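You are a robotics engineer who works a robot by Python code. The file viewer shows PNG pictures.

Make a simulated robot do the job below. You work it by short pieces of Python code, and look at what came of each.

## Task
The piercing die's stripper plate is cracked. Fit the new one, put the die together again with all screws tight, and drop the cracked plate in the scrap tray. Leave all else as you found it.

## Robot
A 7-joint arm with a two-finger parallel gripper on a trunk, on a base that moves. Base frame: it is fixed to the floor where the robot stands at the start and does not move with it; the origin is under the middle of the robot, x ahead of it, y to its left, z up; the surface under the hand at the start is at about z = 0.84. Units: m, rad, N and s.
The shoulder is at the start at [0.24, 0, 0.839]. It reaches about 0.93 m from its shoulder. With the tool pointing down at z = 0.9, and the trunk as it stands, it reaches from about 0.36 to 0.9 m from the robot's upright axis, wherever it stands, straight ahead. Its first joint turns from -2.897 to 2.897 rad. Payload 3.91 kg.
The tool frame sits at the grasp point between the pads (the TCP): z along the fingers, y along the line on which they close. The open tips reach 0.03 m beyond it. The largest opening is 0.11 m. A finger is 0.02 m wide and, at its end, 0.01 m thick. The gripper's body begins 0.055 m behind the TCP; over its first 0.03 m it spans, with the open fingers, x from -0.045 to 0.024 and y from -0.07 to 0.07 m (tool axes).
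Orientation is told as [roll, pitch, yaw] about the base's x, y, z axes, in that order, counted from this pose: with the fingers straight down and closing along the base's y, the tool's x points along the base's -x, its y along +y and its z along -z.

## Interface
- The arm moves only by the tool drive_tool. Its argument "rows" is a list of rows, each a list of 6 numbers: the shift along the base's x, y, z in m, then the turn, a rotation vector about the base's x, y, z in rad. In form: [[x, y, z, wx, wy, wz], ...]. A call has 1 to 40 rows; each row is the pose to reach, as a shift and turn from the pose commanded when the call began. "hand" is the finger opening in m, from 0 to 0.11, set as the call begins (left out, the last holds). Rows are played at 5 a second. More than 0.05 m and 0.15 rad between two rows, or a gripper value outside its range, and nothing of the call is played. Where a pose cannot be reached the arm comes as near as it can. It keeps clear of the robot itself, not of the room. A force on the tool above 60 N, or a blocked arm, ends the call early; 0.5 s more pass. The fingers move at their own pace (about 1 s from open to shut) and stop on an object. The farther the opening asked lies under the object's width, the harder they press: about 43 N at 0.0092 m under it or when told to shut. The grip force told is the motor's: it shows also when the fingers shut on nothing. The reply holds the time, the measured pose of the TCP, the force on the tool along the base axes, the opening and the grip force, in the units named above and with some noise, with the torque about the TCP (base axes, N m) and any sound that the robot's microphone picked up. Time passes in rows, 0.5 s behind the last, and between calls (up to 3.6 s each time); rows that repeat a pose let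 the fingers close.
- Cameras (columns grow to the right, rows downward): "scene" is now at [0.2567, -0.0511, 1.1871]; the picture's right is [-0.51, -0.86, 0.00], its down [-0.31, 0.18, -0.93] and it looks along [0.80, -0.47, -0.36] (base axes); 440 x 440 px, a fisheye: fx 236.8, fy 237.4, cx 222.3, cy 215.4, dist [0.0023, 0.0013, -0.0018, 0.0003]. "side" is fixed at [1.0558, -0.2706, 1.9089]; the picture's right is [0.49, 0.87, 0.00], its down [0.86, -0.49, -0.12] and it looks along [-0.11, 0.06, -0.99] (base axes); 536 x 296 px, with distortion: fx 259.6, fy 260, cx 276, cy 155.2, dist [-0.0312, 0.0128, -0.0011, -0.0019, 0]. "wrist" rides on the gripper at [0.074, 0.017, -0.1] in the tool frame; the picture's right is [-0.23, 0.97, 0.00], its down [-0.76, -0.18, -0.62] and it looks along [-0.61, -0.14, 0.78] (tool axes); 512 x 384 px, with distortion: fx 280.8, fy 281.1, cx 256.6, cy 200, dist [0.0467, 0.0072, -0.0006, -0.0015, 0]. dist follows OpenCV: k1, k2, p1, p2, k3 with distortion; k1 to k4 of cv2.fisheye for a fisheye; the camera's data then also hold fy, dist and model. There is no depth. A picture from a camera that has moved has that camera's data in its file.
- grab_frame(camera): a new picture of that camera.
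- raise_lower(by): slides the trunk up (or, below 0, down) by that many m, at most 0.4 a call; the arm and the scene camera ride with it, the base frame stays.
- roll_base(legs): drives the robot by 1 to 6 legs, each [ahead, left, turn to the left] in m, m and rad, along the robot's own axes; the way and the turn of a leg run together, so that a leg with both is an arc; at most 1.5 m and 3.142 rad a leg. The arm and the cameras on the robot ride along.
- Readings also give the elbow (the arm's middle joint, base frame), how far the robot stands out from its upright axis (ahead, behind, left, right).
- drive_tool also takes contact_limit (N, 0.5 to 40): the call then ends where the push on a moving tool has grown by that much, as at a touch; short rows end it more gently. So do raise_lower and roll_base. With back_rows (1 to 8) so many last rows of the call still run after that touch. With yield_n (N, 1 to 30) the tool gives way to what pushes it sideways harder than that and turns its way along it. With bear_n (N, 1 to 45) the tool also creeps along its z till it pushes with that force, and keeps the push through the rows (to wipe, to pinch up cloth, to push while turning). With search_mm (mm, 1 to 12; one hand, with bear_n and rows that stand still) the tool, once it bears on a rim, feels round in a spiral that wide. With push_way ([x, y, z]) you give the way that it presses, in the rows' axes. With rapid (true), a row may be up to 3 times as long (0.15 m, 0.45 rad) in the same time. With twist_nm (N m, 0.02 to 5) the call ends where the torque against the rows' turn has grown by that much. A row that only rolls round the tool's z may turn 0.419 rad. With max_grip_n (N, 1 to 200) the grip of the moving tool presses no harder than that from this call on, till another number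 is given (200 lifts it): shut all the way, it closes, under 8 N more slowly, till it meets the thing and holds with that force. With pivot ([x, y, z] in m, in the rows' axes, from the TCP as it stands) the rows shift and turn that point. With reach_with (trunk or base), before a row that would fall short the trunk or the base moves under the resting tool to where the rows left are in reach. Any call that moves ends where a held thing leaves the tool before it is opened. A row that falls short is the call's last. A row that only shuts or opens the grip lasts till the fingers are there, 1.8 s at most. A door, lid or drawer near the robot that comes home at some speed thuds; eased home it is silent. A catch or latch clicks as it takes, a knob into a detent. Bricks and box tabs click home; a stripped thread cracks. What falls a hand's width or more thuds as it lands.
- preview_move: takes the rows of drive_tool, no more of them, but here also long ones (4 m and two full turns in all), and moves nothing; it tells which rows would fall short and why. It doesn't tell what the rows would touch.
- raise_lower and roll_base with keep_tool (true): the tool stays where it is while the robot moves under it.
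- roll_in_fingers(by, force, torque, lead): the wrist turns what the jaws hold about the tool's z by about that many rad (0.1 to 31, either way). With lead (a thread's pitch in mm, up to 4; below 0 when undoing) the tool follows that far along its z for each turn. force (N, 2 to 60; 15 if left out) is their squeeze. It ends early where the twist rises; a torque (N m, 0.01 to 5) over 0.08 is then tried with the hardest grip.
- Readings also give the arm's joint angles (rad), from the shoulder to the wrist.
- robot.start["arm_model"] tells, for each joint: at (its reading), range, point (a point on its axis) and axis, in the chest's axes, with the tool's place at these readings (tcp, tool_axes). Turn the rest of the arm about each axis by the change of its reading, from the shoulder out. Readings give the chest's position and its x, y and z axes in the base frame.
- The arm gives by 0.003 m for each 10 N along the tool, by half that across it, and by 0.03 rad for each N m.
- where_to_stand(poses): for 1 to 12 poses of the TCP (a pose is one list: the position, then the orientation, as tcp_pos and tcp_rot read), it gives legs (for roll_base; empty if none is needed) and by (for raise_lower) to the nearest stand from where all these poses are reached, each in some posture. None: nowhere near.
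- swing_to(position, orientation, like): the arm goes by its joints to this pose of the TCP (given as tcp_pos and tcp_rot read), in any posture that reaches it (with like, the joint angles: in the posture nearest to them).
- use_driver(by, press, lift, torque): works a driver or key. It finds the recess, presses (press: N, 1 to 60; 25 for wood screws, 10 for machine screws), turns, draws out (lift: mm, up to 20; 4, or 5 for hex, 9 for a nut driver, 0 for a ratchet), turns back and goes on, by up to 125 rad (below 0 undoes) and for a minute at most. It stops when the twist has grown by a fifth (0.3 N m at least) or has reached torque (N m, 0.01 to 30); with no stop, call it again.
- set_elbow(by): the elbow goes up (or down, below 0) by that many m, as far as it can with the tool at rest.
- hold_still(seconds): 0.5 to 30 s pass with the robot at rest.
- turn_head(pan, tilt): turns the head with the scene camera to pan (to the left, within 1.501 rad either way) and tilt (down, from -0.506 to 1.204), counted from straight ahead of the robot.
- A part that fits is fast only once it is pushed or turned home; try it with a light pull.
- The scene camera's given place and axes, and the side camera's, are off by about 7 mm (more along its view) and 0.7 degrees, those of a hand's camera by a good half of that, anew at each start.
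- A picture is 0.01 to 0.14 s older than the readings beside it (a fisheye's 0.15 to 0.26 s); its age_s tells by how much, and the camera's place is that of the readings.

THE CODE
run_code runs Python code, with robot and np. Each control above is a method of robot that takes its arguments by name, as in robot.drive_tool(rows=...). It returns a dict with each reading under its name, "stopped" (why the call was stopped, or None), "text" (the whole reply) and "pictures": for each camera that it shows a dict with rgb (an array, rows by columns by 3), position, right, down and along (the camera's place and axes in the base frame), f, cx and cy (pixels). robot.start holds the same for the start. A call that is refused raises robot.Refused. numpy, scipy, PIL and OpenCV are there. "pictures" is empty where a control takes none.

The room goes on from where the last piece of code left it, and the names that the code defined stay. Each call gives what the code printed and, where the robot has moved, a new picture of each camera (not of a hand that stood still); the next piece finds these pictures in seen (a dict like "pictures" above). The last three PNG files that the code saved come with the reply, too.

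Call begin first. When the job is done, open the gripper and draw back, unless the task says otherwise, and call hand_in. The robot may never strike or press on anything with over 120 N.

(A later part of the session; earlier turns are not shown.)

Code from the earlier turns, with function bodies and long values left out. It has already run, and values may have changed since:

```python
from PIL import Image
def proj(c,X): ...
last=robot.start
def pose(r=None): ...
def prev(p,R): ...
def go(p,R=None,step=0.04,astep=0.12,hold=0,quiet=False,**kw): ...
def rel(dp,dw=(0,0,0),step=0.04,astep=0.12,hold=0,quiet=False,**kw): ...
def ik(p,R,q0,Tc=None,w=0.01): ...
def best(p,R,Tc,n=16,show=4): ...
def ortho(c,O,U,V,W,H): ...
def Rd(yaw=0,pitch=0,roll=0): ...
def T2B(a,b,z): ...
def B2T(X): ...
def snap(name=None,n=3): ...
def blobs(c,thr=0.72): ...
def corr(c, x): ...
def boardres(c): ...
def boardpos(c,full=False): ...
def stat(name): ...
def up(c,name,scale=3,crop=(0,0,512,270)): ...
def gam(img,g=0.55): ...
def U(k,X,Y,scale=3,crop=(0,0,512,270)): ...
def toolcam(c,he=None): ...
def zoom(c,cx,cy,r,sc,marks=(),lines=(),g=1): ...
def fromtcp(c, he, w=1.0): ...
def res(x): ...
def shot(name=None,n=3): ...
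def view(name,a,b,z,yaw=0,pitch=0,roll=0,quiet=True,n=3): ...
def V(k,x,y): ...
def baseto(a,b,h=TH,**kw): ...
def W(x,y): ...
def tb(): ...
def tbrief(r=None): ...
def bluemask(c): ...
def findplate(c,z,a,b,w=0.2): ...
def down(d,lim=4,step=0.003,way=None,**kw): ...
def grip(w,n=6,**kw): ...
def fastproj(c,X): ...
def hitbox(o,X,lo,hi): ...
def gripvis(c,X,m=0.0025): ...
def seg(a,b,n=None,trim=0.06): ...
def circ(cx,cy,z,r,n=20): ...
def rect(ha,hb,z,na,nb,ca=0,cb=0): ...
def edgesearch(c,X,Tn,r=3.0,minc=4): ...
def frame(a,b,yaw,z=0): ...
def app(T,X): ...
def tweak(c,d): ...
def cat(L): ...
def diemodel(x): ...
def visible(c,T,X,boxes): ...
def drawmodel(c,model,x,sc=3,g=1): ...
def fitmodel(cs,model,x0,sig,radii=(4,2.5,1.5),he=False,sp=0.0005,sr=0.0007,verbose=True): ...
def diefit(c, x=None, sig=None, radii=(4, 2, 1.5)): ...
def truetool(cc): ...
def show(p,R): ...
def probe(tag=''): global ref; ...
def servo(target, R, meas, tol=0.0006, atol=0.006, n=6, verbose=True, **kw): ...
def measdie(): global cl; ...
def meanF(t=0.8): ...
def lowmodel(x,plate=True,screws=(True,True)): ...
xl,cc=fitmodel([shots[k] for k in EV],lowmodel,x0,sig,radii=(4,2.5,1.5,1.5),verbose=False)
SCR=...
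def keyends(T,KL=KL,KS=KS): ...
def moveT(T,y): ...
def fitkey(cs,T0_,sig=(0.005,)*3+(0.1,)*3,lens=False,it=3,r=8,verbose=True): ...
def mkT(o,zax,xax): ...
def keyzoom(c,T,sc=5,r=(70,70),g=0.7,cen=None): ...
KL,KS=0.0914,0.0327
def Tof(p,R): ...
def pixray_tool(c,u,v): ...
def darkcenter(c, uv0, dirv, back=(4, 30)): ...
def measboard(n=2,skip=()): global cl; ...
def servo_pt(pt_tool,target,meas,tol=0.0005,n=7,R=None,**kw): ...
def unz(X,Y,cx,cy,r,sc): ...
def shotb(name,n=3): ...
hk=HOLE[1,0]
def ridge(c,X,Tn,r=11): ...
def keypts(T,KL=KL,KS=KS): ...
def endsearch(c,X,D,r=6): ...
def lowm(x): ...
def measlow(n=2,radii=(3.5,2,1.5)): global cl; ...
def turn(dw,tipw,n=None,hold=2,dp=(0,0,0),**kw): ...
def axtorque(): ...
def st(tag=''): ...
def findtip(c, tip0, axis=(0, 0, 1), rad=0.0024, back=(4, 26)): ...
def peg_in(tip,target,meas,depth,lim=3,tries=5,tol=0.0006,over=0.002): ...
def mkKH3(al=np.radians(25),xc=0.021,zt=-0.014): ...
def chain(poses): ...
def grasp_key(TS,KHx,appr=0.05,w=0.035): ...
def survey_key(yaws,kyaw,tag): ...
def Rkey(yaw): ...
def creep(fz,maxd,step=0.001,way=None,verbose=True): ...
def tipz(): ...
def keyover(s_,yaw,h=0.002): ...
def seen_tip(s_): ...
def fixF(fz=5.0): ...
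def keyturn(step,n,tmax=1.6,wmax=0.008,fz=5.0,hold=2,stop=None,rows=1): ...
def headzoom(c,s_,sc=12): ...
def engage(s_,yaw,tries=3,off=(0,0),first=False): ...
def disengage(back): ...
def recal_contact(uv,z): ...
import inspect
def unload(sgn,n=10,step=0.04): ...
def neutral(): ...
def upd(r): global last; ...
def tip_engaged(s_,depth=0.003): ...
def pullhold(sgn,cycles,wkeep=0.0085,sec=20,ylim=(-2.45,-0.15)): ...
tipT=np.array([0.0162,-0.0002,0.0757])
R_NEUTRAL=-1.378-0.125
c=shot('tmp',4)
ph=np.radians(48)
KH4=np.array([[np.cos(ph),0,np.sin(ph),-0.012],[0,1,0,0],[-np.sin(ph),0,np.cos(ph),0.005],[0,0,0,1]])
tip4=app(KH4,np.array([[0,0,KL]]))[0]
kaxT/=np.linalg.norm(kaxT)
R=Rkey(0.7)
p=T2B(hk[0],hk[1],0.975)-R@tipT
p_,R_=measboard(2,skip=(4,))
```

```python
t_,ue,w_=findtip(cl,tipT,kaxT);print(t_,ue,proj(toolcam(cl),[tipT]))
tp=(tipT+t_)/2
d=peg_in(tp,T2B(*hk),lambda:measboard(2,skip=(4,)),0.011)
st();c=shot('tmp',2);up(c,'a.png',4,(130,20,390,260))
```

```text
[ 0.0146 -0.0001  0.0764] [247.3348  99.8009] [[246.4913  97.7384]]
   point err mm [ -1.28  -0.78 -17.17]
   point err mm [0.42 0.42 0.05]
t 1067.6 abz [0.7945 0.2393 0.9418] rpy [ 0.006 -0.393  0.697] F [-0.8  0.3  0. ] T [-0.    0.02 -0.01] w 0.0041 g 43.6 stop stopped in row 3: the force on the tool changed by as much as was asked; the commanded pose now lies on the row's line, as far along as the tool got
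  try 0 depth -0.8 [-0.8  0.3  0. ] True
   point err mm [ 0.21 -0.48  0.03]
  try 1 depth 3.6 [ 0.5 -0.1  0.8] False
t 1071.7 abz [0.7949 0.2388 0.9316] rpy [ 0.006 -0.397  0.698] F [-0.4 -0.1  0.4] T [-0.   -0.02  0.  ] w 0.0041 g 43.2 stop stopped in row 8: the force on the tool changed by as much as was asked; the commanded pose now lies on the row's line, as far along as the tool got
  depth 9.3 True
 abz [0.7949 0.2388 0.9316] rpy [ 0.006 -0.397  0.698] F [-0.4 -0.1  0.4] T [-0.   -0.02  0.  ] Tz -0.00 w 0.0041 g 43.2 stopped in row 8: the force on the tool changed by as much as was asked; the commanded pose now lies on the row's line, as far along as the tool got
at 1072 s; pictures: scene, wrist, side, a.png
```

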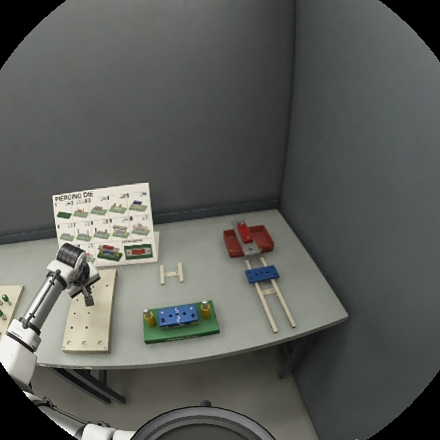

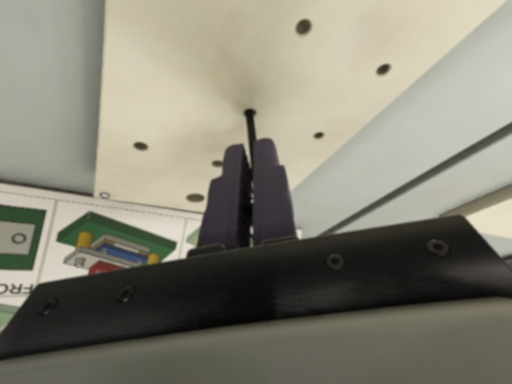

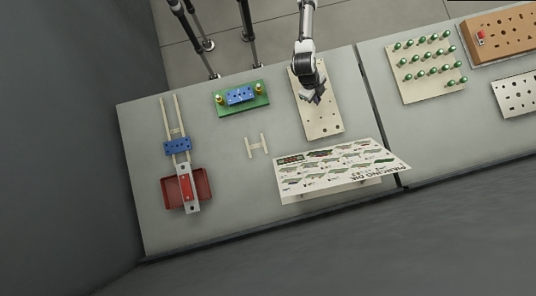

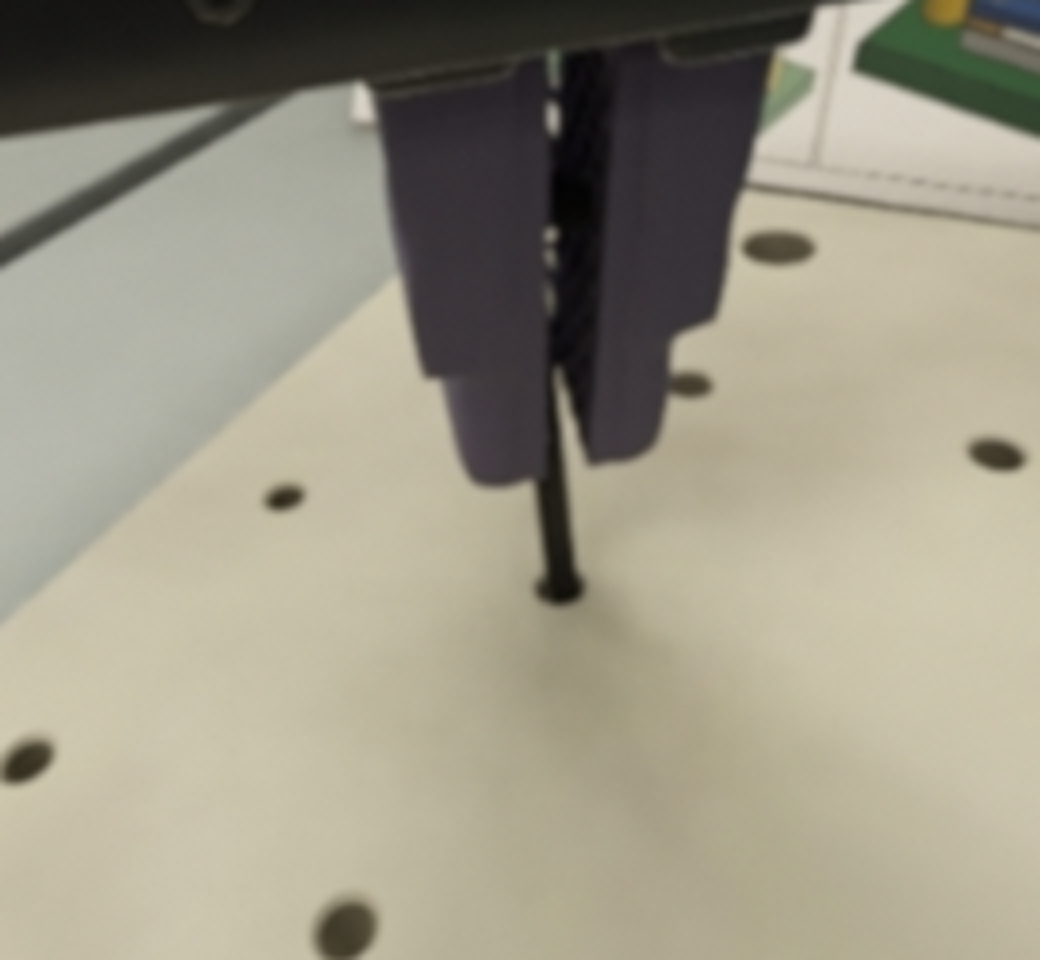

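```python
grip(0.010,5);grip(0.035,4)
rel(-pose()[1][:,2]*0.06,step=0.012,hold=1,contact_limit=5)
TS=survey_key([0.0,0.7,1.4],0.7-np.pi,'sv5')
```

```text
t 1073.2 abz [0.7948 0.2388 0.9316] rpy [ 0.006 -0.397  0.698] F [ 0.8 -0.6 -0.3] T [-0.   -0.02 -0.01] w 0.0104 g 0.0 stop None
    mean force: [0.07, -0.01, 0.17]
t 1074.8 abz [0.7948 0.2388 0.9316] rpy [ 0.006 -0.397  0.698] F [-0.3 -0.5 -0.2] T [-0.   -0.02  0.  ] w 0.0354 g 0.0 stop None
    mean force: [-0.02, 0.21, 0.01]
t 1077.8 abz [0.7755 0.2211 0.9853] rpy [ 0.006 -0.397  0.698] F [ 0.4 -0.2 -0.3] T [-0.01  0.02 -0.03] w 0.0354 g 0.2 stop None
   seen-read [-0.6  0.4 -0.6] 4
   seen-read [ 0.7 -0.  -0.5] 6
   seen-read [-0.6 -0.6 -0.4] 8
key corner [0.8003 0.2437 0.9463] long [ 0.0704  0.0603 -0.9957] short [-0.7674 -0.6344 -0.0927] len 0.0914 0.0327 n [(42, 1), (13, 1), (17, 1)] w [5.  4.8 5. ] cost 0.13
tip [0.8068 0.2492 0.8553]
at 1085 s; pictures: scene, wrist, side, a.png
```

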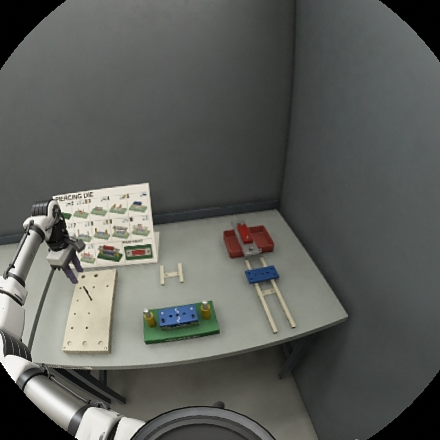

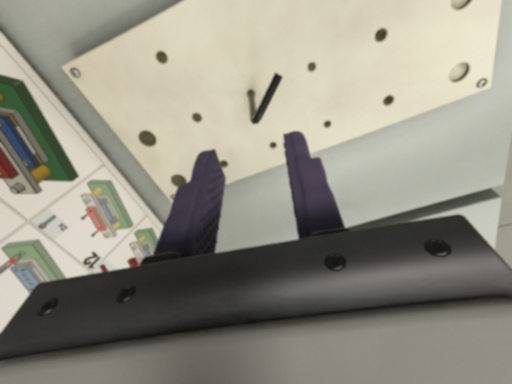

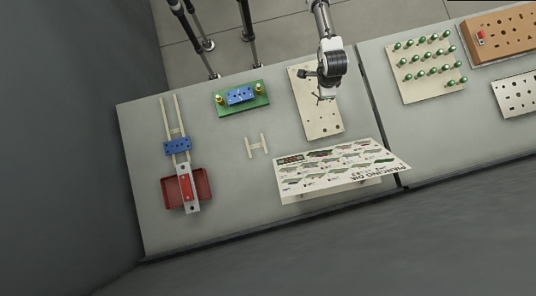

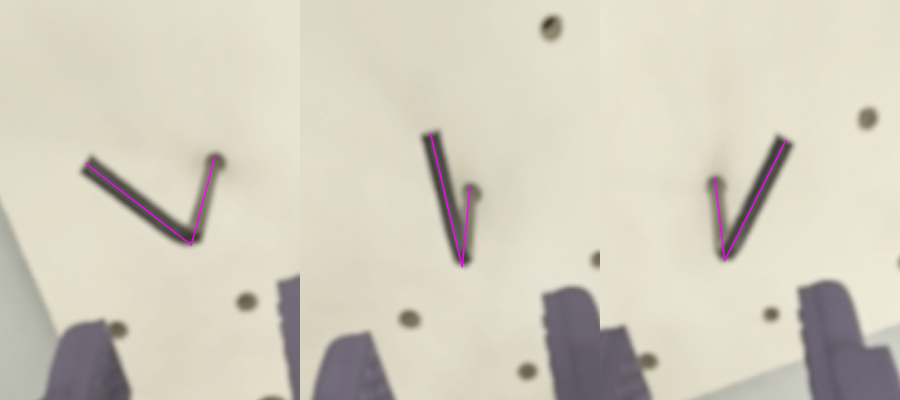

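```python
KHm=grasp_key(TS,KH4,appr=0.05)
print(np.round(KHm,4));st()
tipT=app(KHm,np.array([[0,0,KL]]))[0];kaxT=KHm[:3,2].copy()
c=shot('tmp',4);print(tipT,proj(toolcam(c),[tipT]))
try: print(findtip(c,tipT,kaxT))
except Exception as e: print(e)
up(c,'a.png',4,(130,0,390,260))
```

```text
[ 0.7917  0.2366  0.9397  0.0028 -0.9306  0.6887] every row is in reach
   servo err mm [-1.11 -0.63  2.49] mrad [-4.4 -5.4  0.8]
   servo err mm [-0.56 -1.01 -0.14] mrad [-3.4 -4.4 -8.3]
   servo err mm [-0.11 -0.09  0.39] mrad [-3.4 -6.3  1.3]
t 1093.5 abz [0.7916 0.2373 0.9403] rpy [ 0.    -0.932  0.692] F [ 0.6  0.8 -0.1] T [ 0.02 -0.04  0.05] w 0.0123 g 0.1 stop None
    mean force: [0.17, 0.13, 0.0]
t 1095.3 abz [0.7914 0.2374 0.9403] rpy [ 0.002 -0.932  0.69 ] F [-0.1  0.9 -0.1] T [ 0.01  0.04 -0.02] w 0.0045 g 43.0 stop None
    mean force: [0.07, 0.22, 0.28]
t 1097.1 abz [0.7905 0.2366 0.9544] rpy [-0.    -0.932  0.69 ] F [0.1 0.3 1.2] T [-0.    0.01 -0.01] w 0.0045 g 43.2 stop None
[[ 0.6678  0.0008  0.7443 -0.0122]
 [-0.0002  1.     -0.0008 -0.0001]
 [-0.7443  0.0004  0.6678  0.0044]
 [ 0.      0.      0.      1.    ]]
 abz [0.79   0.235  0.9698] rpy [-0.    -0.932  0.69 ] F [ 0.1 -0.2 -0.1] T [ 0.03  0.02 -0.02] Tz -0.01 w 0.0045 g 43.3 
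[ 0.0558 -0.0002  0.0655] [[226.6791  27.9775]]
(array([0.0581, 0.0002, 0.0629]), array([225.6199,  23.3325]), np.float64(9.50064193084836))
at 1098 s; pictures: scene, wrist, side, a.png
```

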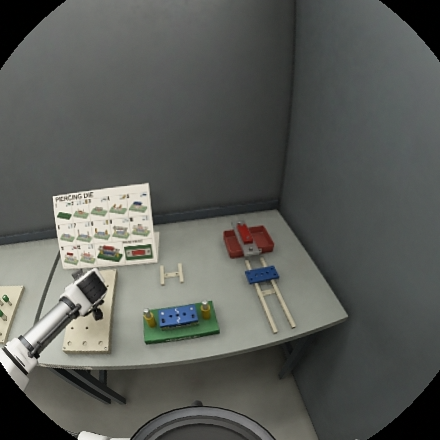

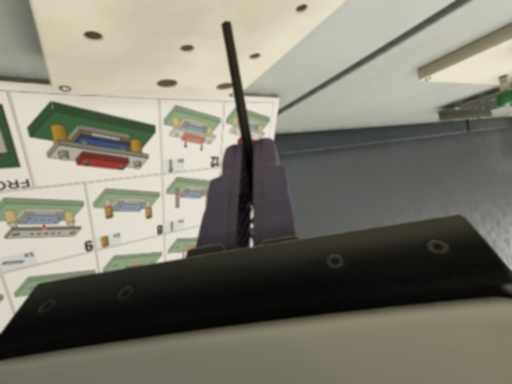

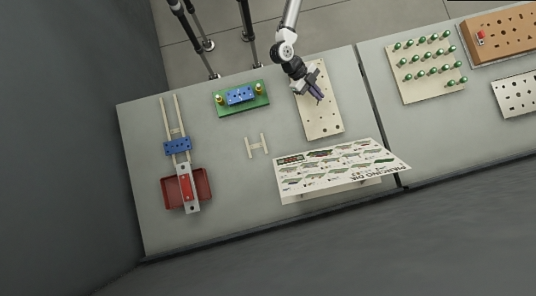

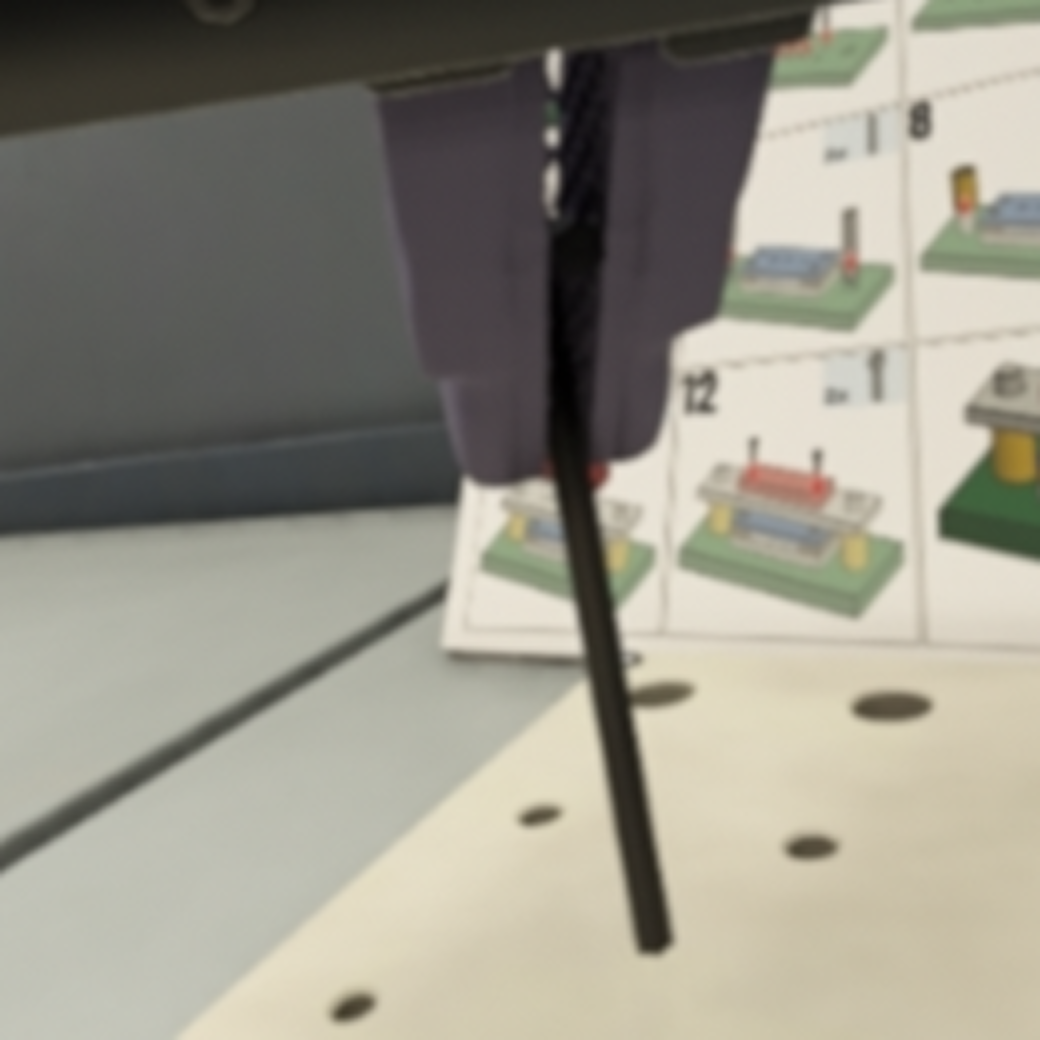

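```python
rel([0,0,0.09],quiet=True)
R=Rkey(-1.3);p1=T2B(0.78,0.1,1.0)-R@tipT
print(prev(p1,R))
go(p1,R)
p2=T2B(0.6786,-0.072,0.93)-R@tipT
t=prev(p2+[0,0,0.05],R);print(t);assert 'every row' in t
go(p2+[0,0,0.05],R,quiet=True)
go(p2-[0,0,0.02],R,step=0.015,hold=3,contact_limit=6)
p_,R_=measlow(3);print('seen',np.round(show(p_,R_),4),'\nread',np.round(show(*pose()),4))
Image.fromarray(drawmodel(cl,lowm,xl,3)).save('a.png')
```

```text
every row is in reach
t 1103.2 abz [0.7764 0.1127 1.0865] rpy [-0.003 -0.835 -1.306] F [ 1.  -0.8 -0.6] T [-0.02 -0.   -0.01] w 0.0045 g 43.3 stop None
every row is in reach
t 1108.4 abz [ 0.6768 -0.0619  0.9958] rpy [-0.003 -0.845 -1.3  ] F [ 0.3  1.  -1. ] T [-0.   -0.02  0.  ] w 0.0045 g 42.8 stop None
    mean force: [-0.04, 0.12, -0.33]
seen [ 0.6757 -0.0638  0.9949 -0.0026 -0.8452 -1.3   ] 
read [ 0.6768 -0.0619  0.9958 -0.003  -0.845  -1.2997]
at 1108 s; pictures: scene, wrist, side, a.png
```

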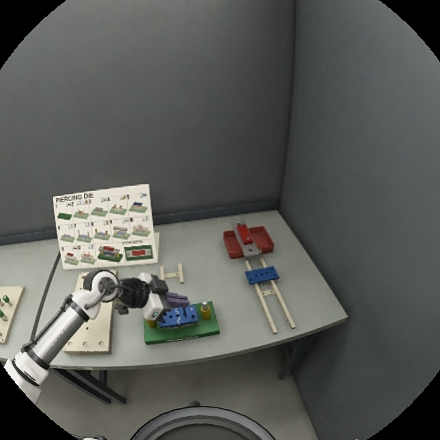

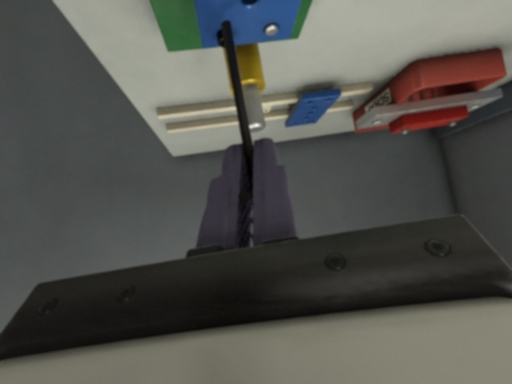

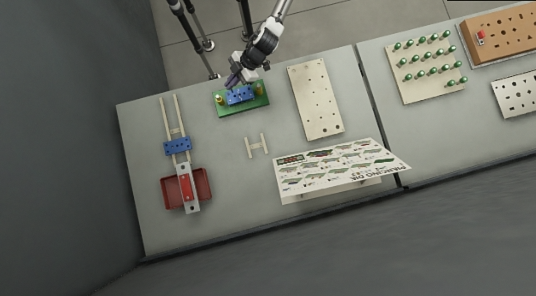

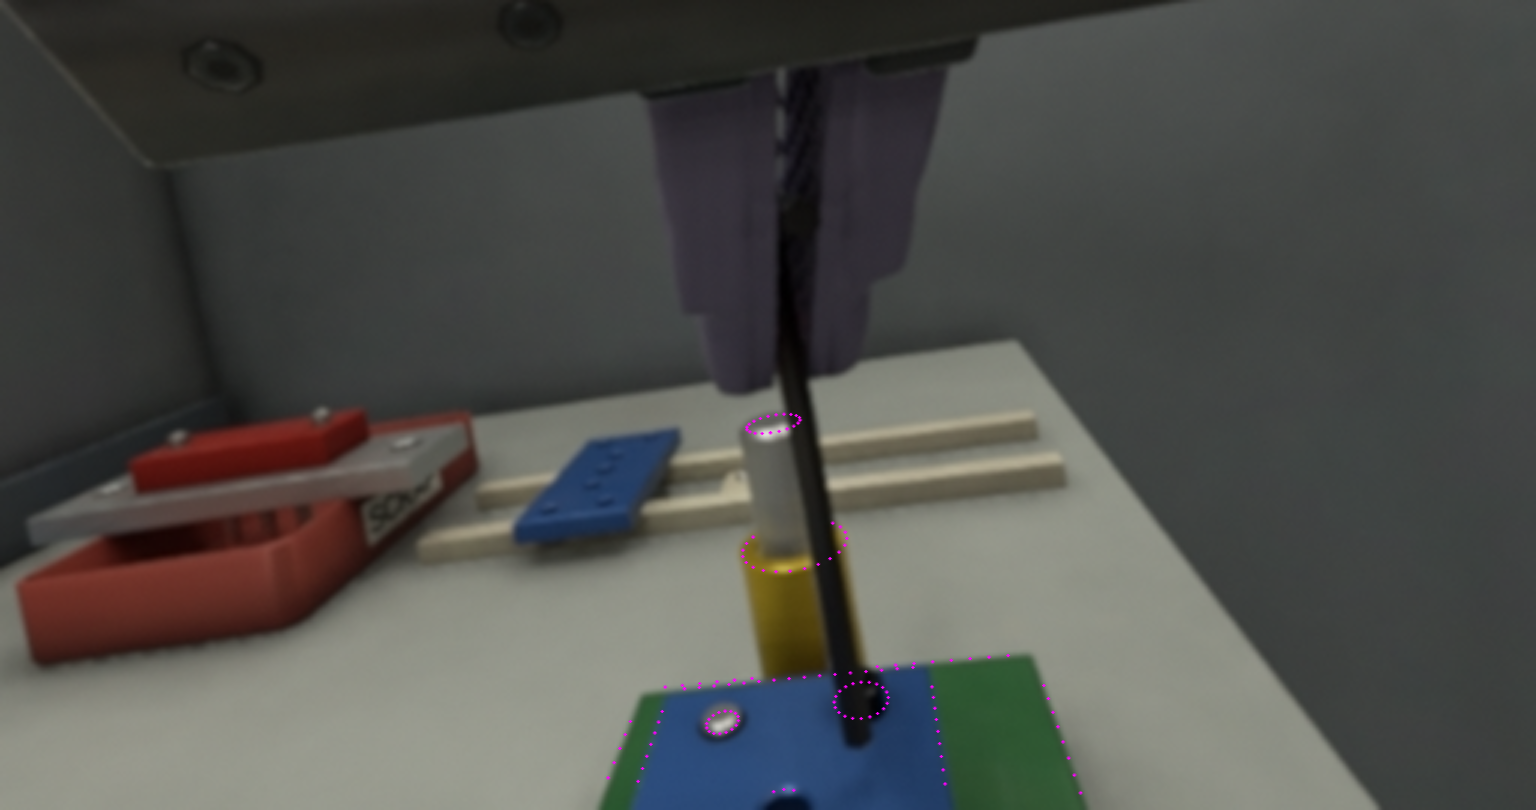

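```python
rel([0,0,-0.005],step=0.002,hold=2,quiet=True,contact_limit=5)
creep(2.0,0.010,step=0.001)
st();p_,R_=measlow(4);print('seen',np.round(show(p_,R_),4),'\nread',np.round(show(*pose()),4))
t_,ue,w_=findtip(cl,tipT,kaxT);print(t_,ue)
print(recal_contact(ue,0.900), 'model tip z', (p_+R_@tipT)[2], tipz())
up(cl,'a.png',6,(160,0,320,120))
```

```text
[ 0.6765 -0.0624  0.9901] [ 0.3 -0.2 -0.5]
    [ 0.6773 -0.0625  0.9901] [-0.2 -0.1 -0.3]
    [ 0.6773 -0.0616  0.988 ] [ 0.   0.2 -0.1]
    [ 0.6764 -0.063   0.9863] [-0.2 -0.3 -0.2]
    [ 0.6765 -0.0629  0.9863] [0.2 0.  0. ]
    [ 0.6764 -0.0629  0.9858] [0.1 0.  2.6]
 abz [ 0.6764 -0.0629  0.9858] rpy [ 0.001 -0.846 -1.302] F [0.1 0.  2.6] T [-0.04 -0.02  0.01] Tz 0.01 w 0.0045 g 42.9 
seen [ 0.6763 -0.0636  0.9868  0.0008 -0.8463 -1.3018] 
read [ 0.6764 -0.0629  0.9858  0.001  -0.846  -1.3017]
[0.0585 0.0006 0.0624] [226.0954  22.2333]
(array([0.0583, 0.0003, 0.0652]), array([ 0.6793, -0.0733,  0.9   ])) model tip z 0.9016525211362394 0.9006073803184196
at 1116 s; pictures: scene, wrist, side, a.png
```

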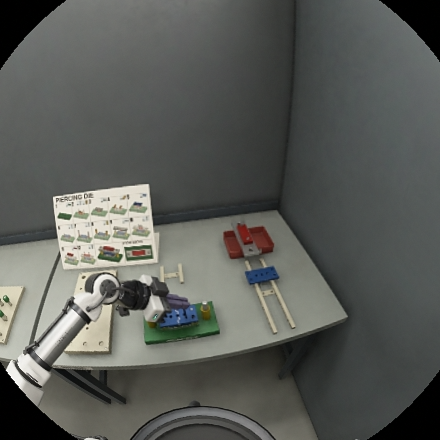

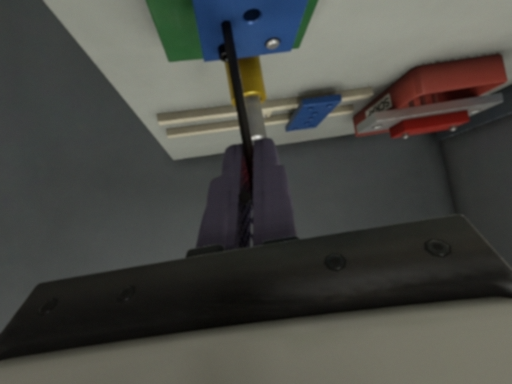

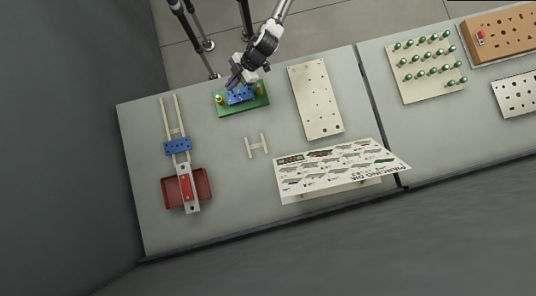

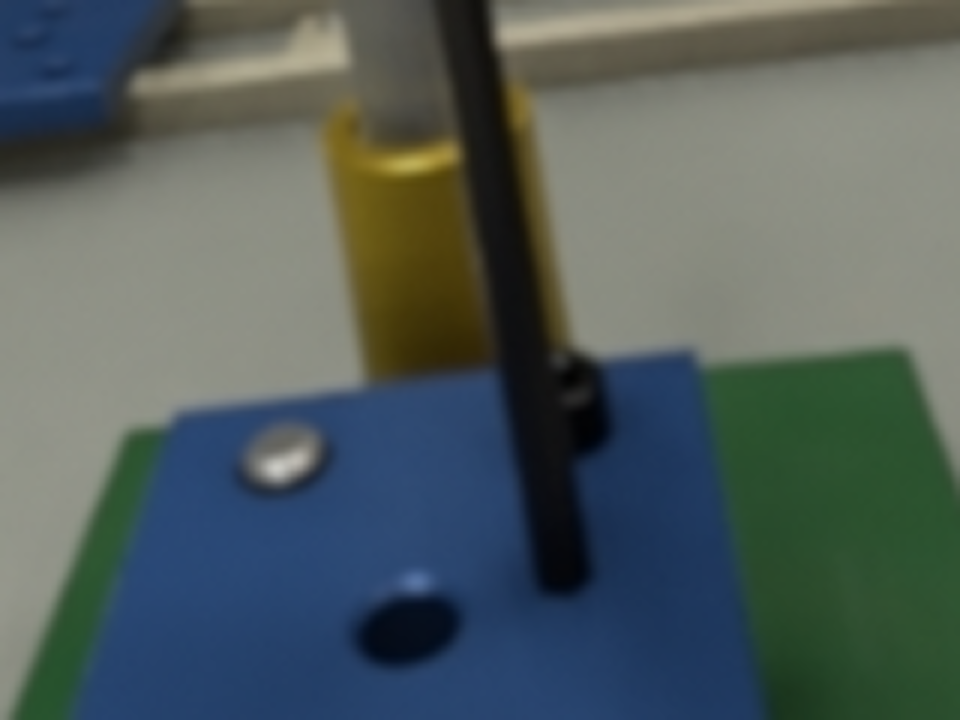

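```python
tipT=np.array([0.0575,0.0002,0.0652])
rel([0,0,0.010],step=0.004,hold=1,quiet=True)
e=engage('R',R_NEUTRAL)
Image.fromarray(headzoom(cl,'R')).save('a.png')
if tipz()<0.9025:
    lg=keyturn(0.04,16,tmax=2.2,wmax=0.008,fz=6,hold=2,stop=lambda l:l[-1][0]>-0.75);print(neutral(),tipz())
```

```text
point err mm [ 0.17 -0.48 -1.73]
   point err mm [1.46 3.09 0.16]
   point err mm [-0.38 -3.93 -1.18]
   point err mm [1.23 4.06 1.05]
   point err mm [-1.11 -3.81 -2.01]
['the tool went since the first touch: [-0.0009, -0.0016, -0.0038]']
searched abz [ 0.6795 -0.081   0.9877] rpy [ 0.009 -0.854 -1.49 ] F [-0.3  1.4  6.5] T [0.27 0.13 0.01] Tz 0.01 w 0.0043 g 42.9 
   tipz 0.9015
   tip - head top, mm [ 0.89 -0.63 -1.75] F [-0.3  1.4  6.5] Tz 0.01
0 abz [ 0.6778 -0.0811  0.9884] rpy [ 0.019 -0.853 -1.469] F [-1.8  4.2  5.7] T [ 0.28  0.2  -0.01] Tz -0.00 w 0.0042 g 43.2 
1 abz [ 0.6778 -0.081   0.9884] rpy [ 0.007 -0.856 -1.428] F [-2.4  3.6  5.9] T [ 0.26  0.21 -0.06] Tz -0.04 w 0.0042 g 43.2 
2 abz [ 0.6781 -0.0824  0.9883] rpy [ 0.013 -0.853 -1.391] F [-2.5  3.1  7.9] T [ 0.16  0.25 -0.07] Tz -0.05 w 0.0042 g 42.5 
3 abz [ 0.6768 -0.0825  0.9884] rpy [ 0.017 -0.848 -1.364] F [-2.2  2.7  6.1] T [ 0.33  0.29 -0.47] Tz -0.46 w 0.0044 g 42.9 
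4 abz [ 0.6767 -0.0825  0.9883] rpy [ 0.011 -0.849 -1.342] F [-0.3  2.3  6.1] T [ 0.44  0.33 -0.98] Tz -0.98 w 0.0045 g 42.6 
5 abz [ 0.6765 -0.0826  0.9883] rpy [ 0.011 -0.849 -1.313] F [ 2.9  2.7 10.2] T [ 0.39  0.42 -1.37] Tz -1.41 w 0.0051 g 43.1 
6 abz [ 0.6766 -0.0825  0.9883] rpy [ 0.004 -0.853 -1.272] F [2.8 1.  7. ] T [ 0.3   0.43 -1.39] Tz -1.42 w 0.0058 g 43.1 
7 abz [ 0.6765 -0.0828  0.9883] rpy [-0.    -0.851 -1.223] F [2.2 2.2 6.4] T [ 0.27  0.41 -1.41] Tz -1.44 w 0.0065 g 43.1 
8 abz [ 0.6765 -0.0836  0.9875] rpy [ 0.01  -0.854 -1.191] F [4.  0.8 6.5] T [ 0.06  0.44 -1.35] Tz -1.39 w 0.0065 g 42.6 
9 abz [ 0.6768 -0.0836  0.9875] rpy [ 0.007 -0.856 -1.149] F [2.3 2.1 6.6] T [ 0.12  0.46 -1.5 ] Tz -1.53 w 0.0073 g 43.0 
10 abz [ 0.6767 -0.0836  0.9875] rpy [-0.002 -0.856 -1.105] F [2.3 2.7 4.3] T [ 0.06  0.45 -1.45] Tz -1.49 w 0.0078 g 42.7 
11 abz [ 0.6766 -0.0834  0.9874] rpy [ 0.001 -0.858 -1.064] F [2.3 2.5 3.8] T [-0.02  0.46 -1.34] Tz -1.38 w 0.0089 g 43.0 
-1.305339254379483 0.9012616617025836
at 1148 s; pictures: scene, wrist, side, a.png
```

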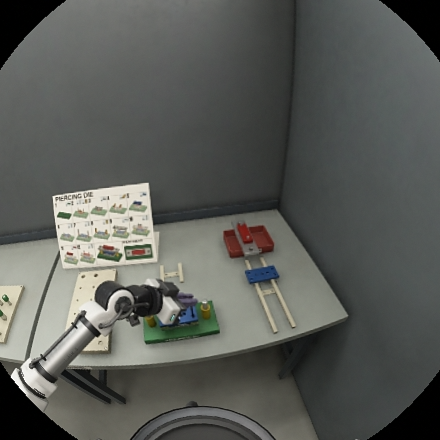

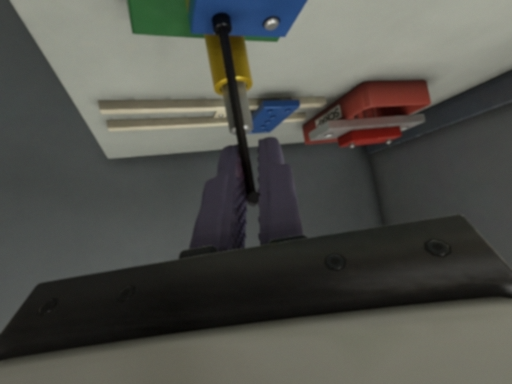

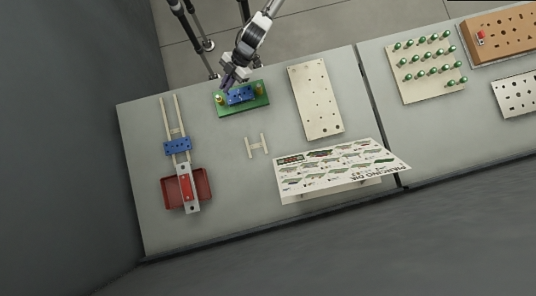

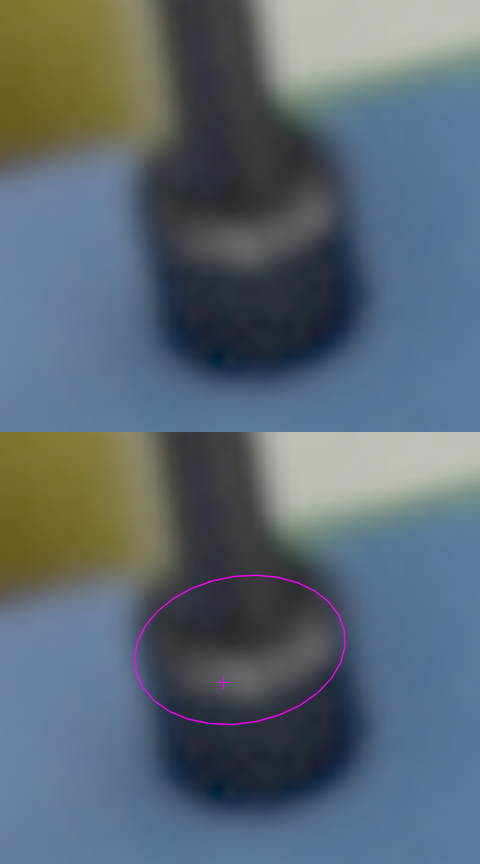

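```python
upd(robot.hold_still(seconds=12));st('held')
unload(1)
y0=show(*pose())[5]
turn([0,0,min(0.36,-0.72-y0)],pose()[1]@tipT,n=4,hold=2);st('brisk');print(neutral())
```

```text
held abz [ 0.6765 -0.0834  0.9874] rpy [-0.005 -0.862 -1.058] F [1.9 0.3 3.8] T [-0.15  0.45 -1.3 ] Tz -1.32 w 0.0083 g 42.8 
0 abz [ 0.6766 -0.0839  0.9875] rpy [ 0.    -0.862 -1.105] F [1.3 1.4 3.8] T [-0.01  0.38 -1.38] Tz -1.40 w 0.0072 g 43.4 
1 abz [ 0.6761 -0.0831  0.9884] rpy [-0.001 -0.86  -1.142] F [-1.4  0.4  3.4] T [-0.11  0.3  -1.29] Tz -1.28 w 0.0061 g 43.1 
2 abz [ 0.676  -0.0831  0.9884] rpy [ 0.003 -0.86  -1.183] F [-3.8 -0.9  3.1] T [-0.11  0.3  -1.21] Tz -1.16 w 0.005 g 42.7 
3 abz [ 0.6761 -0.083   0.9884] rpy [ 0.005 -0.863 -1.208] F [-4.8 -0.6  2.6] T [-0.19  0.2  -0.74] Tz -0.68 w 0.0044 g 42.9 
4 abz [ 0.6759 -0.0824  0.9895] rpy [ 0.003 -0.863 -1.228] F [-2.9 -2.3  2.3] T [-0.22  0.2  -0.23] Tz -0.19 w 0.0043 g 42.8 
brisk abz [ 0.6763 -0.0841  0.9884] rpy [-0.001 -0.86  -0.905] F [4.5 7.5 5.8] T [-0.03  0.5  -1.52] Tz -1.62 w 0.0132 g 43.1 
-1.3055985136387422
at 1165 s; pictures: scene, wrist, side
```

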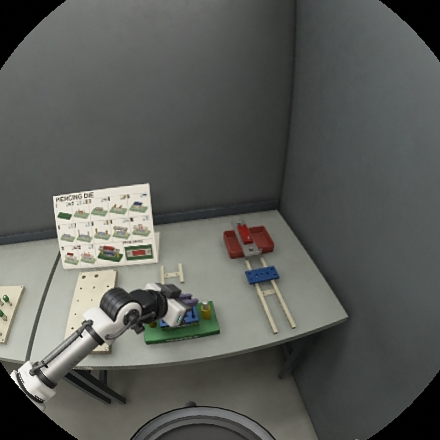

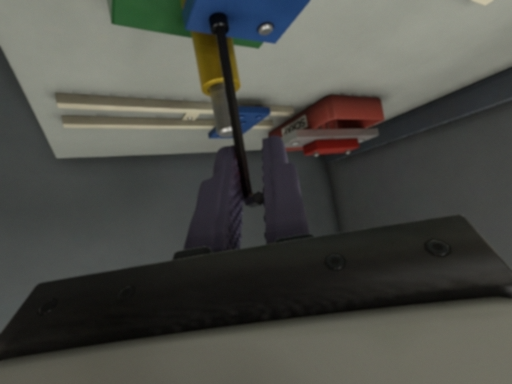

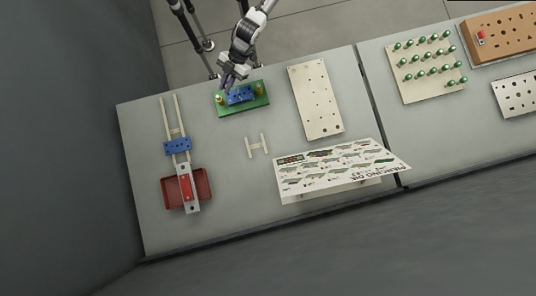

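```python
unload(1,n=12)
print('--- other way')
lg=keyturn(-0.04,14,tmax=1.5,wmax=0.0065,fz=6,hold=2)
```

```text
0 abz [ 0.6762 -0.0844  0.9883] rpy [ 0.002 -0.86  -0.932] F [2.3 3.9 5.6] T [-0.15  0.39 -1.19] Tz -1.24 w 0.0124 g 43.0 
1 abz [ 0.6764 -0.0842  0.9883] rpy [-0.002 -0.868 -0.975] F [0.8 1.5 5.1] T [-0.26  0.4  -1.24] Tz -1.26 w 0.011 g 42.7 
2 abz [ 0.6765 -0.0843  0.9883] rpy [-0.003 -0.869 -1.017] F [-0.1  0.1  5.1] T [-0.38  0.38 -1.21] Tz -1.21 w 0.0096 g 42.8 
3 abz [ 0.6765 -0.0845  0.9883] rpy [ 0.    -0.867 -1.058] F [-0.7 -0.1  5.2] T [-0.44  0.23 -1.27] Tz -1.26 w 0.008 g 43.5 
4 abz [ 0.6765 -0.0845  0.9883] rpy [ 0.001 -0.869 -1.104] F [-1.  -1.5  5.3] T [-0.37  0.33 -1.39] Tz -1.37 w 0.0066 g 42.7 
5 abz [ 0.6764 -0.0845  0.9883] rpy [ 0.003 -0.869 -1.146] F [-0.8 -1.9  5.5] T [-0.35  0.32 -1.23] Tz -1.21 w 0.0055 g 43.0 
6 abz [ 0.6763 -0.0845  0.9883] rpy [-0.002 -0.864 -1.171] F [-4.2 -1.7  5.3] T [-0.18  0.25 -1.17] Tz -1.11 w 0.0045 g 42.8 
7 abz [ 0.6764 -0.0837  0.9882] rpy [ 0.004 -0.874 -1.197] F [-4.  -3.1  5.8] T [-0.28  0.18 -0.48] Tz -0.42 w 0.0044 g 42.9 
8 abz [ 0.6769 -0.0804  0.9876] rpy [-0.005 -0.871 -1.222] F [-3.9 -3.8  6. ] T [-0.38  0.21 -0.1 ] Tz -0.04 w 0.0044 g 43.1 
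--- other way
0 abz [ 0.677  -0.0815  0.989 ] rpy [-0.008 -0.868 -1.254] F [-4.1 -2.4  5.6] T [-0.27  0.31 -0.05] Tz 0.01 w 0.0044 g 42.9 
1 abz [ 0.677  -0.0816  0.989 ] rpy [ 0.003 -0.867 -1.303] F [-3.2 -2.7  2.8] T [-0.28  0.26 -0.03] Tz 0.02 w 0.0044 g 42.7 
2 abz [ 0.6768 -0.0813  0.989 ] rpy [ 0.013 -0.871 -1.347] F [-1.9 -2.2  6. ] T [-0.2   0.15  0.  ] Tz 0.03 w 0.0044 g 43.4 
3 abz [ 0.6772 -0.0813  0.989 ] rpy [ 0.006 -0.869 -1.38 ] F [-1.2 -2.1  3.2] T [-0.24  0.09 -0.03] Tz -0.01 w 0.0044 g 42.6 
4 abz [ 0.6789 -0.0822  0.9879] rpy [ 0.    -0.87  -1.417] F [-2.  -1.6  5.1] T [-0.2   0.22 -0.01] Tz 0.02 w 0.0044 g 43.2 
5 abz [ 0.6789 -0.0819  0.9879] rpy [ 0.006 -0.872 -1.459] F [-1.1 -2.2  4.7] T [-0.2   0.07  0.04] Tz 0.06 w 0.0044 g 43.0 
6 abz [ 0.679  -0.0824  0.9879] rpy [ 0.012 -0.864 -1.498] F [-1.6 -2.1  4.5] T [-0.23  0.02  0.44] Tz 0.46 w 0.0044 g 43.2 
7 abz [ 0.6793 -0.082   0.9879] rpy [ 0.015 -0.865 -1.522] F [-3.6 -2.9  5.3] T [-0.21  0.03  0.77] Tz 0.82 w 0.0045 g 42.8 
8 abz [ 0.6793 -0.0819  0.9879] rpy [ 0.023 -0.864 -1.553] F [-3.1 -1.4  4.7] T [-0.19 -0.12  1.24] Tz 1.28 w 0.0046 g 42.5 
9 abz [ 0.679  -0.0804  0.9874] rpy [ 0.028 -0.867 -1.596] F [-4.2 -2.6  5.3] T [-0.1  -0.15  1.21] Tz 1.27 w 0.0058 g 42.7 
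10 abz [ 0.6791 -0.0803  0.9874] rpy [ 0.025 -0.865 -1.633] F [-2.1 -2.3  5.4] T [ 0.05 -0.16  1.31] Tz 1.34 w 0.0061 g 43.0 
11 abz [ 0.6794 -0.0802  0.9874] rpy [ 0.02  -0.866 -1.673] F [-2.1 -4.3  3.2] T [ 0.05 -0.17  1.39] Tz 1.42 w 0.0063 g 42.8 
12 abz [ 0.6793 -0.0802  0.9874] rpy [ 0.034 -0.862 -1.716] F [-2.4 -2.2  4.9] T [-0.11 -0.21  1.42] Tz 1.45 w 0.0073 g 43.1
at 1181 s; pictures: scene, wrist, side
```

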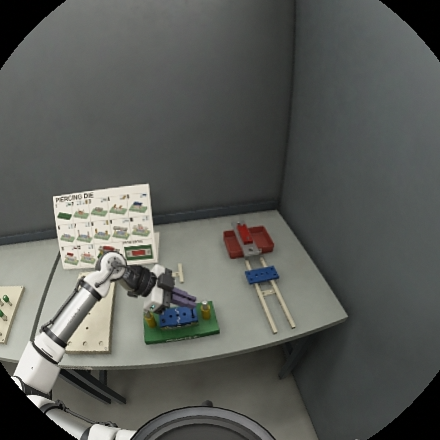

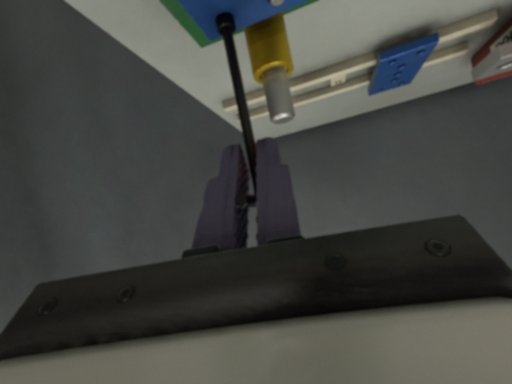

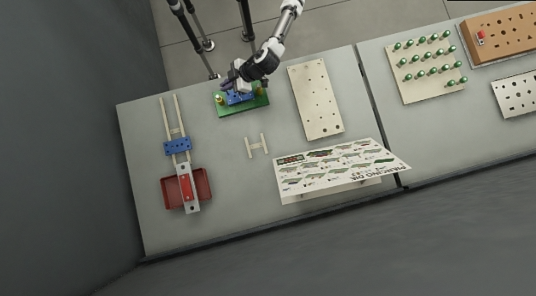

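```python
def neu(sgn=1): return show(*pose())[5]-sgn*(max(last['width']-0.0044,0)/0.031+abs(axtorque())*0.045)
def cycle(sgn,wmax=0.0085,ylim=(-2.6,-0.72),step=0.04,nmax=30,fz=6):
    out=[]
    for i in range(nmax):
        y=show(*pose())[5]
        if not ylim[0]<y+sgn*step<ylim[1]: print('end of range');break
        turn([0,0,sgn*step],pose()[1]@tipT,n=1,hold=2,dp=fixF(fz));out.append((show(*pose())[5],axtorque(),last['width']*1000,neu(sgn)))
        if last['width']>wmax or last['stopped']: break
    print(np.round(np.array(out).T,3));st('loaded')
    if last['width']>0.006:
        turn([0,0,-sgn*((last['width']-0.0044)/0.031+0.02)],pose()[1]@tipT,n=3,hold=2,dp=fixF(fz));st('eased');print('  neutral %.3f'%neu(sgn),last['time_s'])
np.set_printoptions(linewidth=200,suppress=True)
unload(-1)
turn([0,0,0.22],pose()[1]@tipT,n=4,hold=1,dp=fixF(6));st()
for k in range(3): cycle(1)
```

```text
0 abz [ 0.6793 -0.0804  0.9874] rpy [ 0.028 -0.862 -1.683] F [-0.2 -2.7  4.8] T [-0.18 -0.18  1.2 ] Tz 1.20 w 0.0063 g 43.0 
1 abz [ 0.6796 -0.0805  0.9874] rpy [ 0.025 -0.865 -1.638] F [ 0.8 -2.7  4.4] T [ 0.02 -0.13  1.18] Tz 1.17 w 0.0053 g 43.6 
2 abz [ 0.6795 -0.0805  0.9874] rpy [ 0.018 -0.867 -1.605] F [ 0.9 -2.5  5.5] T [-0.12 -0.06  0.75] Tz 0.74 w 0.0044 g 43.1 
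3 abz [ 0.6784 -0.0801  0.9874] rpy [ 0.026 -0.87  -1.588] F [ 1.3 -0.5  8.5] T [-0.07 -0.07  0.26] Tz 0.24 w 0.0043 g 42.7 
 abz [ 0.6741 -0.0829  0.9874] rpy [ 0.029 -0.862 -1.386] F [1.7 2.1 9.6] T [ 0.03 -0.17 -0.02] Tz -0.05 w 0.0043 g 42.9 
[[-1.334 -1.309 -1.275 -1.246 -1.21  -1.167 -1.13  -1.086 -1.046]
 [-0.102 -0.504 -0.8   -1.254 -1.519 -1.48  -1.535 -1.423 -1.481]
 [ 4.3    4.5    4.6    4.7    5.5    6.6    7.3    8.4    9.6  ]
 [-1.338 -1.335 -1.317 -1.312 -1.314 -1.304 -1.292 -1.279 -1.28 ]]
loaded abz [ 0.6744 -0.0832  0.9874] rpy [-0.    -0.859 -1.046] F [4.2 4.7 5.8] T [ 0.03  0.46 -1.41] Tz -1.48 w 0.0096 g 42.7 
eased abz [ 0.6744 -0.0832  0.9874] rpy [ 0.007 -0.865 -1.215] F [-4.3 -0.5  8.3] T [-0.21  0.3  -0.79] Tz -0.74 w 0.0046 g 43.1 
  neutral -1.254 1192.6
[[-1.192 -1.159 -1.113 -1.072 -1.037]
 [-1.149 -1.428 -1.431 -1.471 -1.441]
 [ 4.8    6.     6.8    7.6    9.   ]
 [-1.256 -1.275 -1.254 -1.241 -1.25 ]]
loaded abz [ 0.6757 -0.0835  0.9894] rpy [ 0.002 -0.857 -1.037] F [3.4 4.4 5.3] T [-0.08  0.48 -1.38] Tz -1.44 w 0.009 g 42.8 
eased abz [ 0.6756 -0.0836  0.9894] rpy [ 0.005 -0.864 -1.188] F [-2.6 -1.3  5. ] T [-0.19  0.22 -0.79] Tz -0.75 w 0.0045 g 42.9 
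  neutral -1.225 1197.3
[[-1.162 -1.122 -1.091 -1.04  -1.003]
 [-1.36  -1.496 -1.463 -1.411 -1.51 ]
 [ 5.     6.2    6.8    8.2    9.2  ]
 [-1.242 -1.247 -1.234 -1.226 -1.225]]
loaded abz [ 0.6757 -0.0818  0.9875] rpy [-0.003 -0.866 -1.003] F [1.  1.4 8.4] T [-0.13  0.54 -1.49] Tz -1.51 w 0.0092 g 43.0 
eased abz [ 0.6756 -0.0821  0.9875] rpy [ 0.003 -0.872 -1.162] F [-4.1 -2.7  7.7] T [-0.35  0.24 -0.95] Tz -0.89 w 0.0046 g 43.4 
  neutral -1.208 1201.9
at 1202 s; pictures: scene, wrist, side
```

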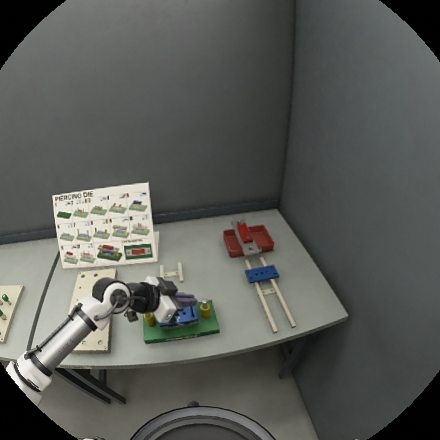

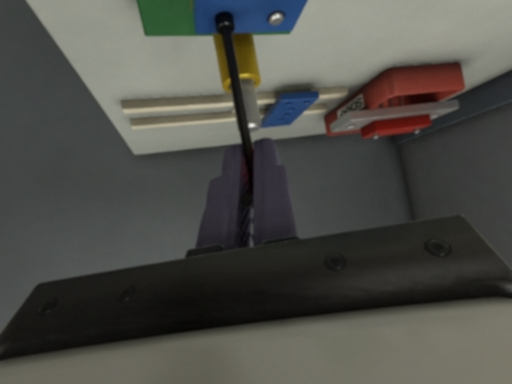

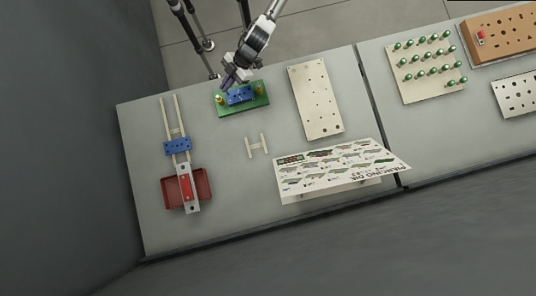

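```python
def cycle(sgn,wmax=0.0085,ylim=(-2.6,-0.72),step=0.04,nmax=30,fz=6,verbose=False):
    out=[];end=False
    for i in range(nmax):
        y=show(*pose())[5]
        if not ylim[0]<y+sgn*step<ylim[1]: print('end of range');end=True;break
        turn([0,0,sgn*step],pose()[1]@tipT,n=1,hold=2,dp=fixF(fz));out.append((show(*pose())[5],axtorque(),last['width']*1000,neu(sgn)))
        if last['stopped']: print(last['stopped']);end=True;break
        if last['width']>wmax: break
    o=np.array(out).reshape(-1,4)
    if verbose or len(o)>7: print(np.round(o.T,3))
    if last['width']>0.006:
        turn([0,0,-sgn*((last['width']-0.0044)/0.031)],pose()[1]@tipT,n=2,hold=2,dp=fixF(fz))
    print('t',last['time_s'],'steps',len(o),'peak %.2f'%(np.abs(o[:,1]).max() if len(o) else 0),'neutral %.3f'%neu(sgn),'tipz %.4f'%tipz(),'rp',np.round(show(*pose())[3:5],3))
    return end
for k in range(14):
    if cycle(1): break
c=shot('tmp',2);up(c,'a.png',4,(130,0,390,260))
```

```text
t 1206.5 steps 5 peak 1.52 neutral -1.192 tipz 0.9010 rp [ 0.001 -0.869]
t 1210.0 steps 3 peak 1.46 neutral -1.167 tipz 0.9028 rp [ 0.005 -0.867]
t 1214.6 steps 5 peak 1.51 neutral -1.119 tipz 0.9014 rp [ 0.004 -0.866]
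t 1220.9 steps 7 peak 1.45 neutral -0.993 tipz 0.9011 rp [ 0.008 -0.867]
t 1225.5 steps 5 peak 1.46 neutral -0.959 tipz 0.9018 rp [ 0.01  -0.876]
end of range
t 1230.6 steps 4 peak 1.44 neutral -0.923 tipz 0.9019 rp [ 0.011 -0.869]
at 1231 s; pictures: scene, wrist, side, a.png
```

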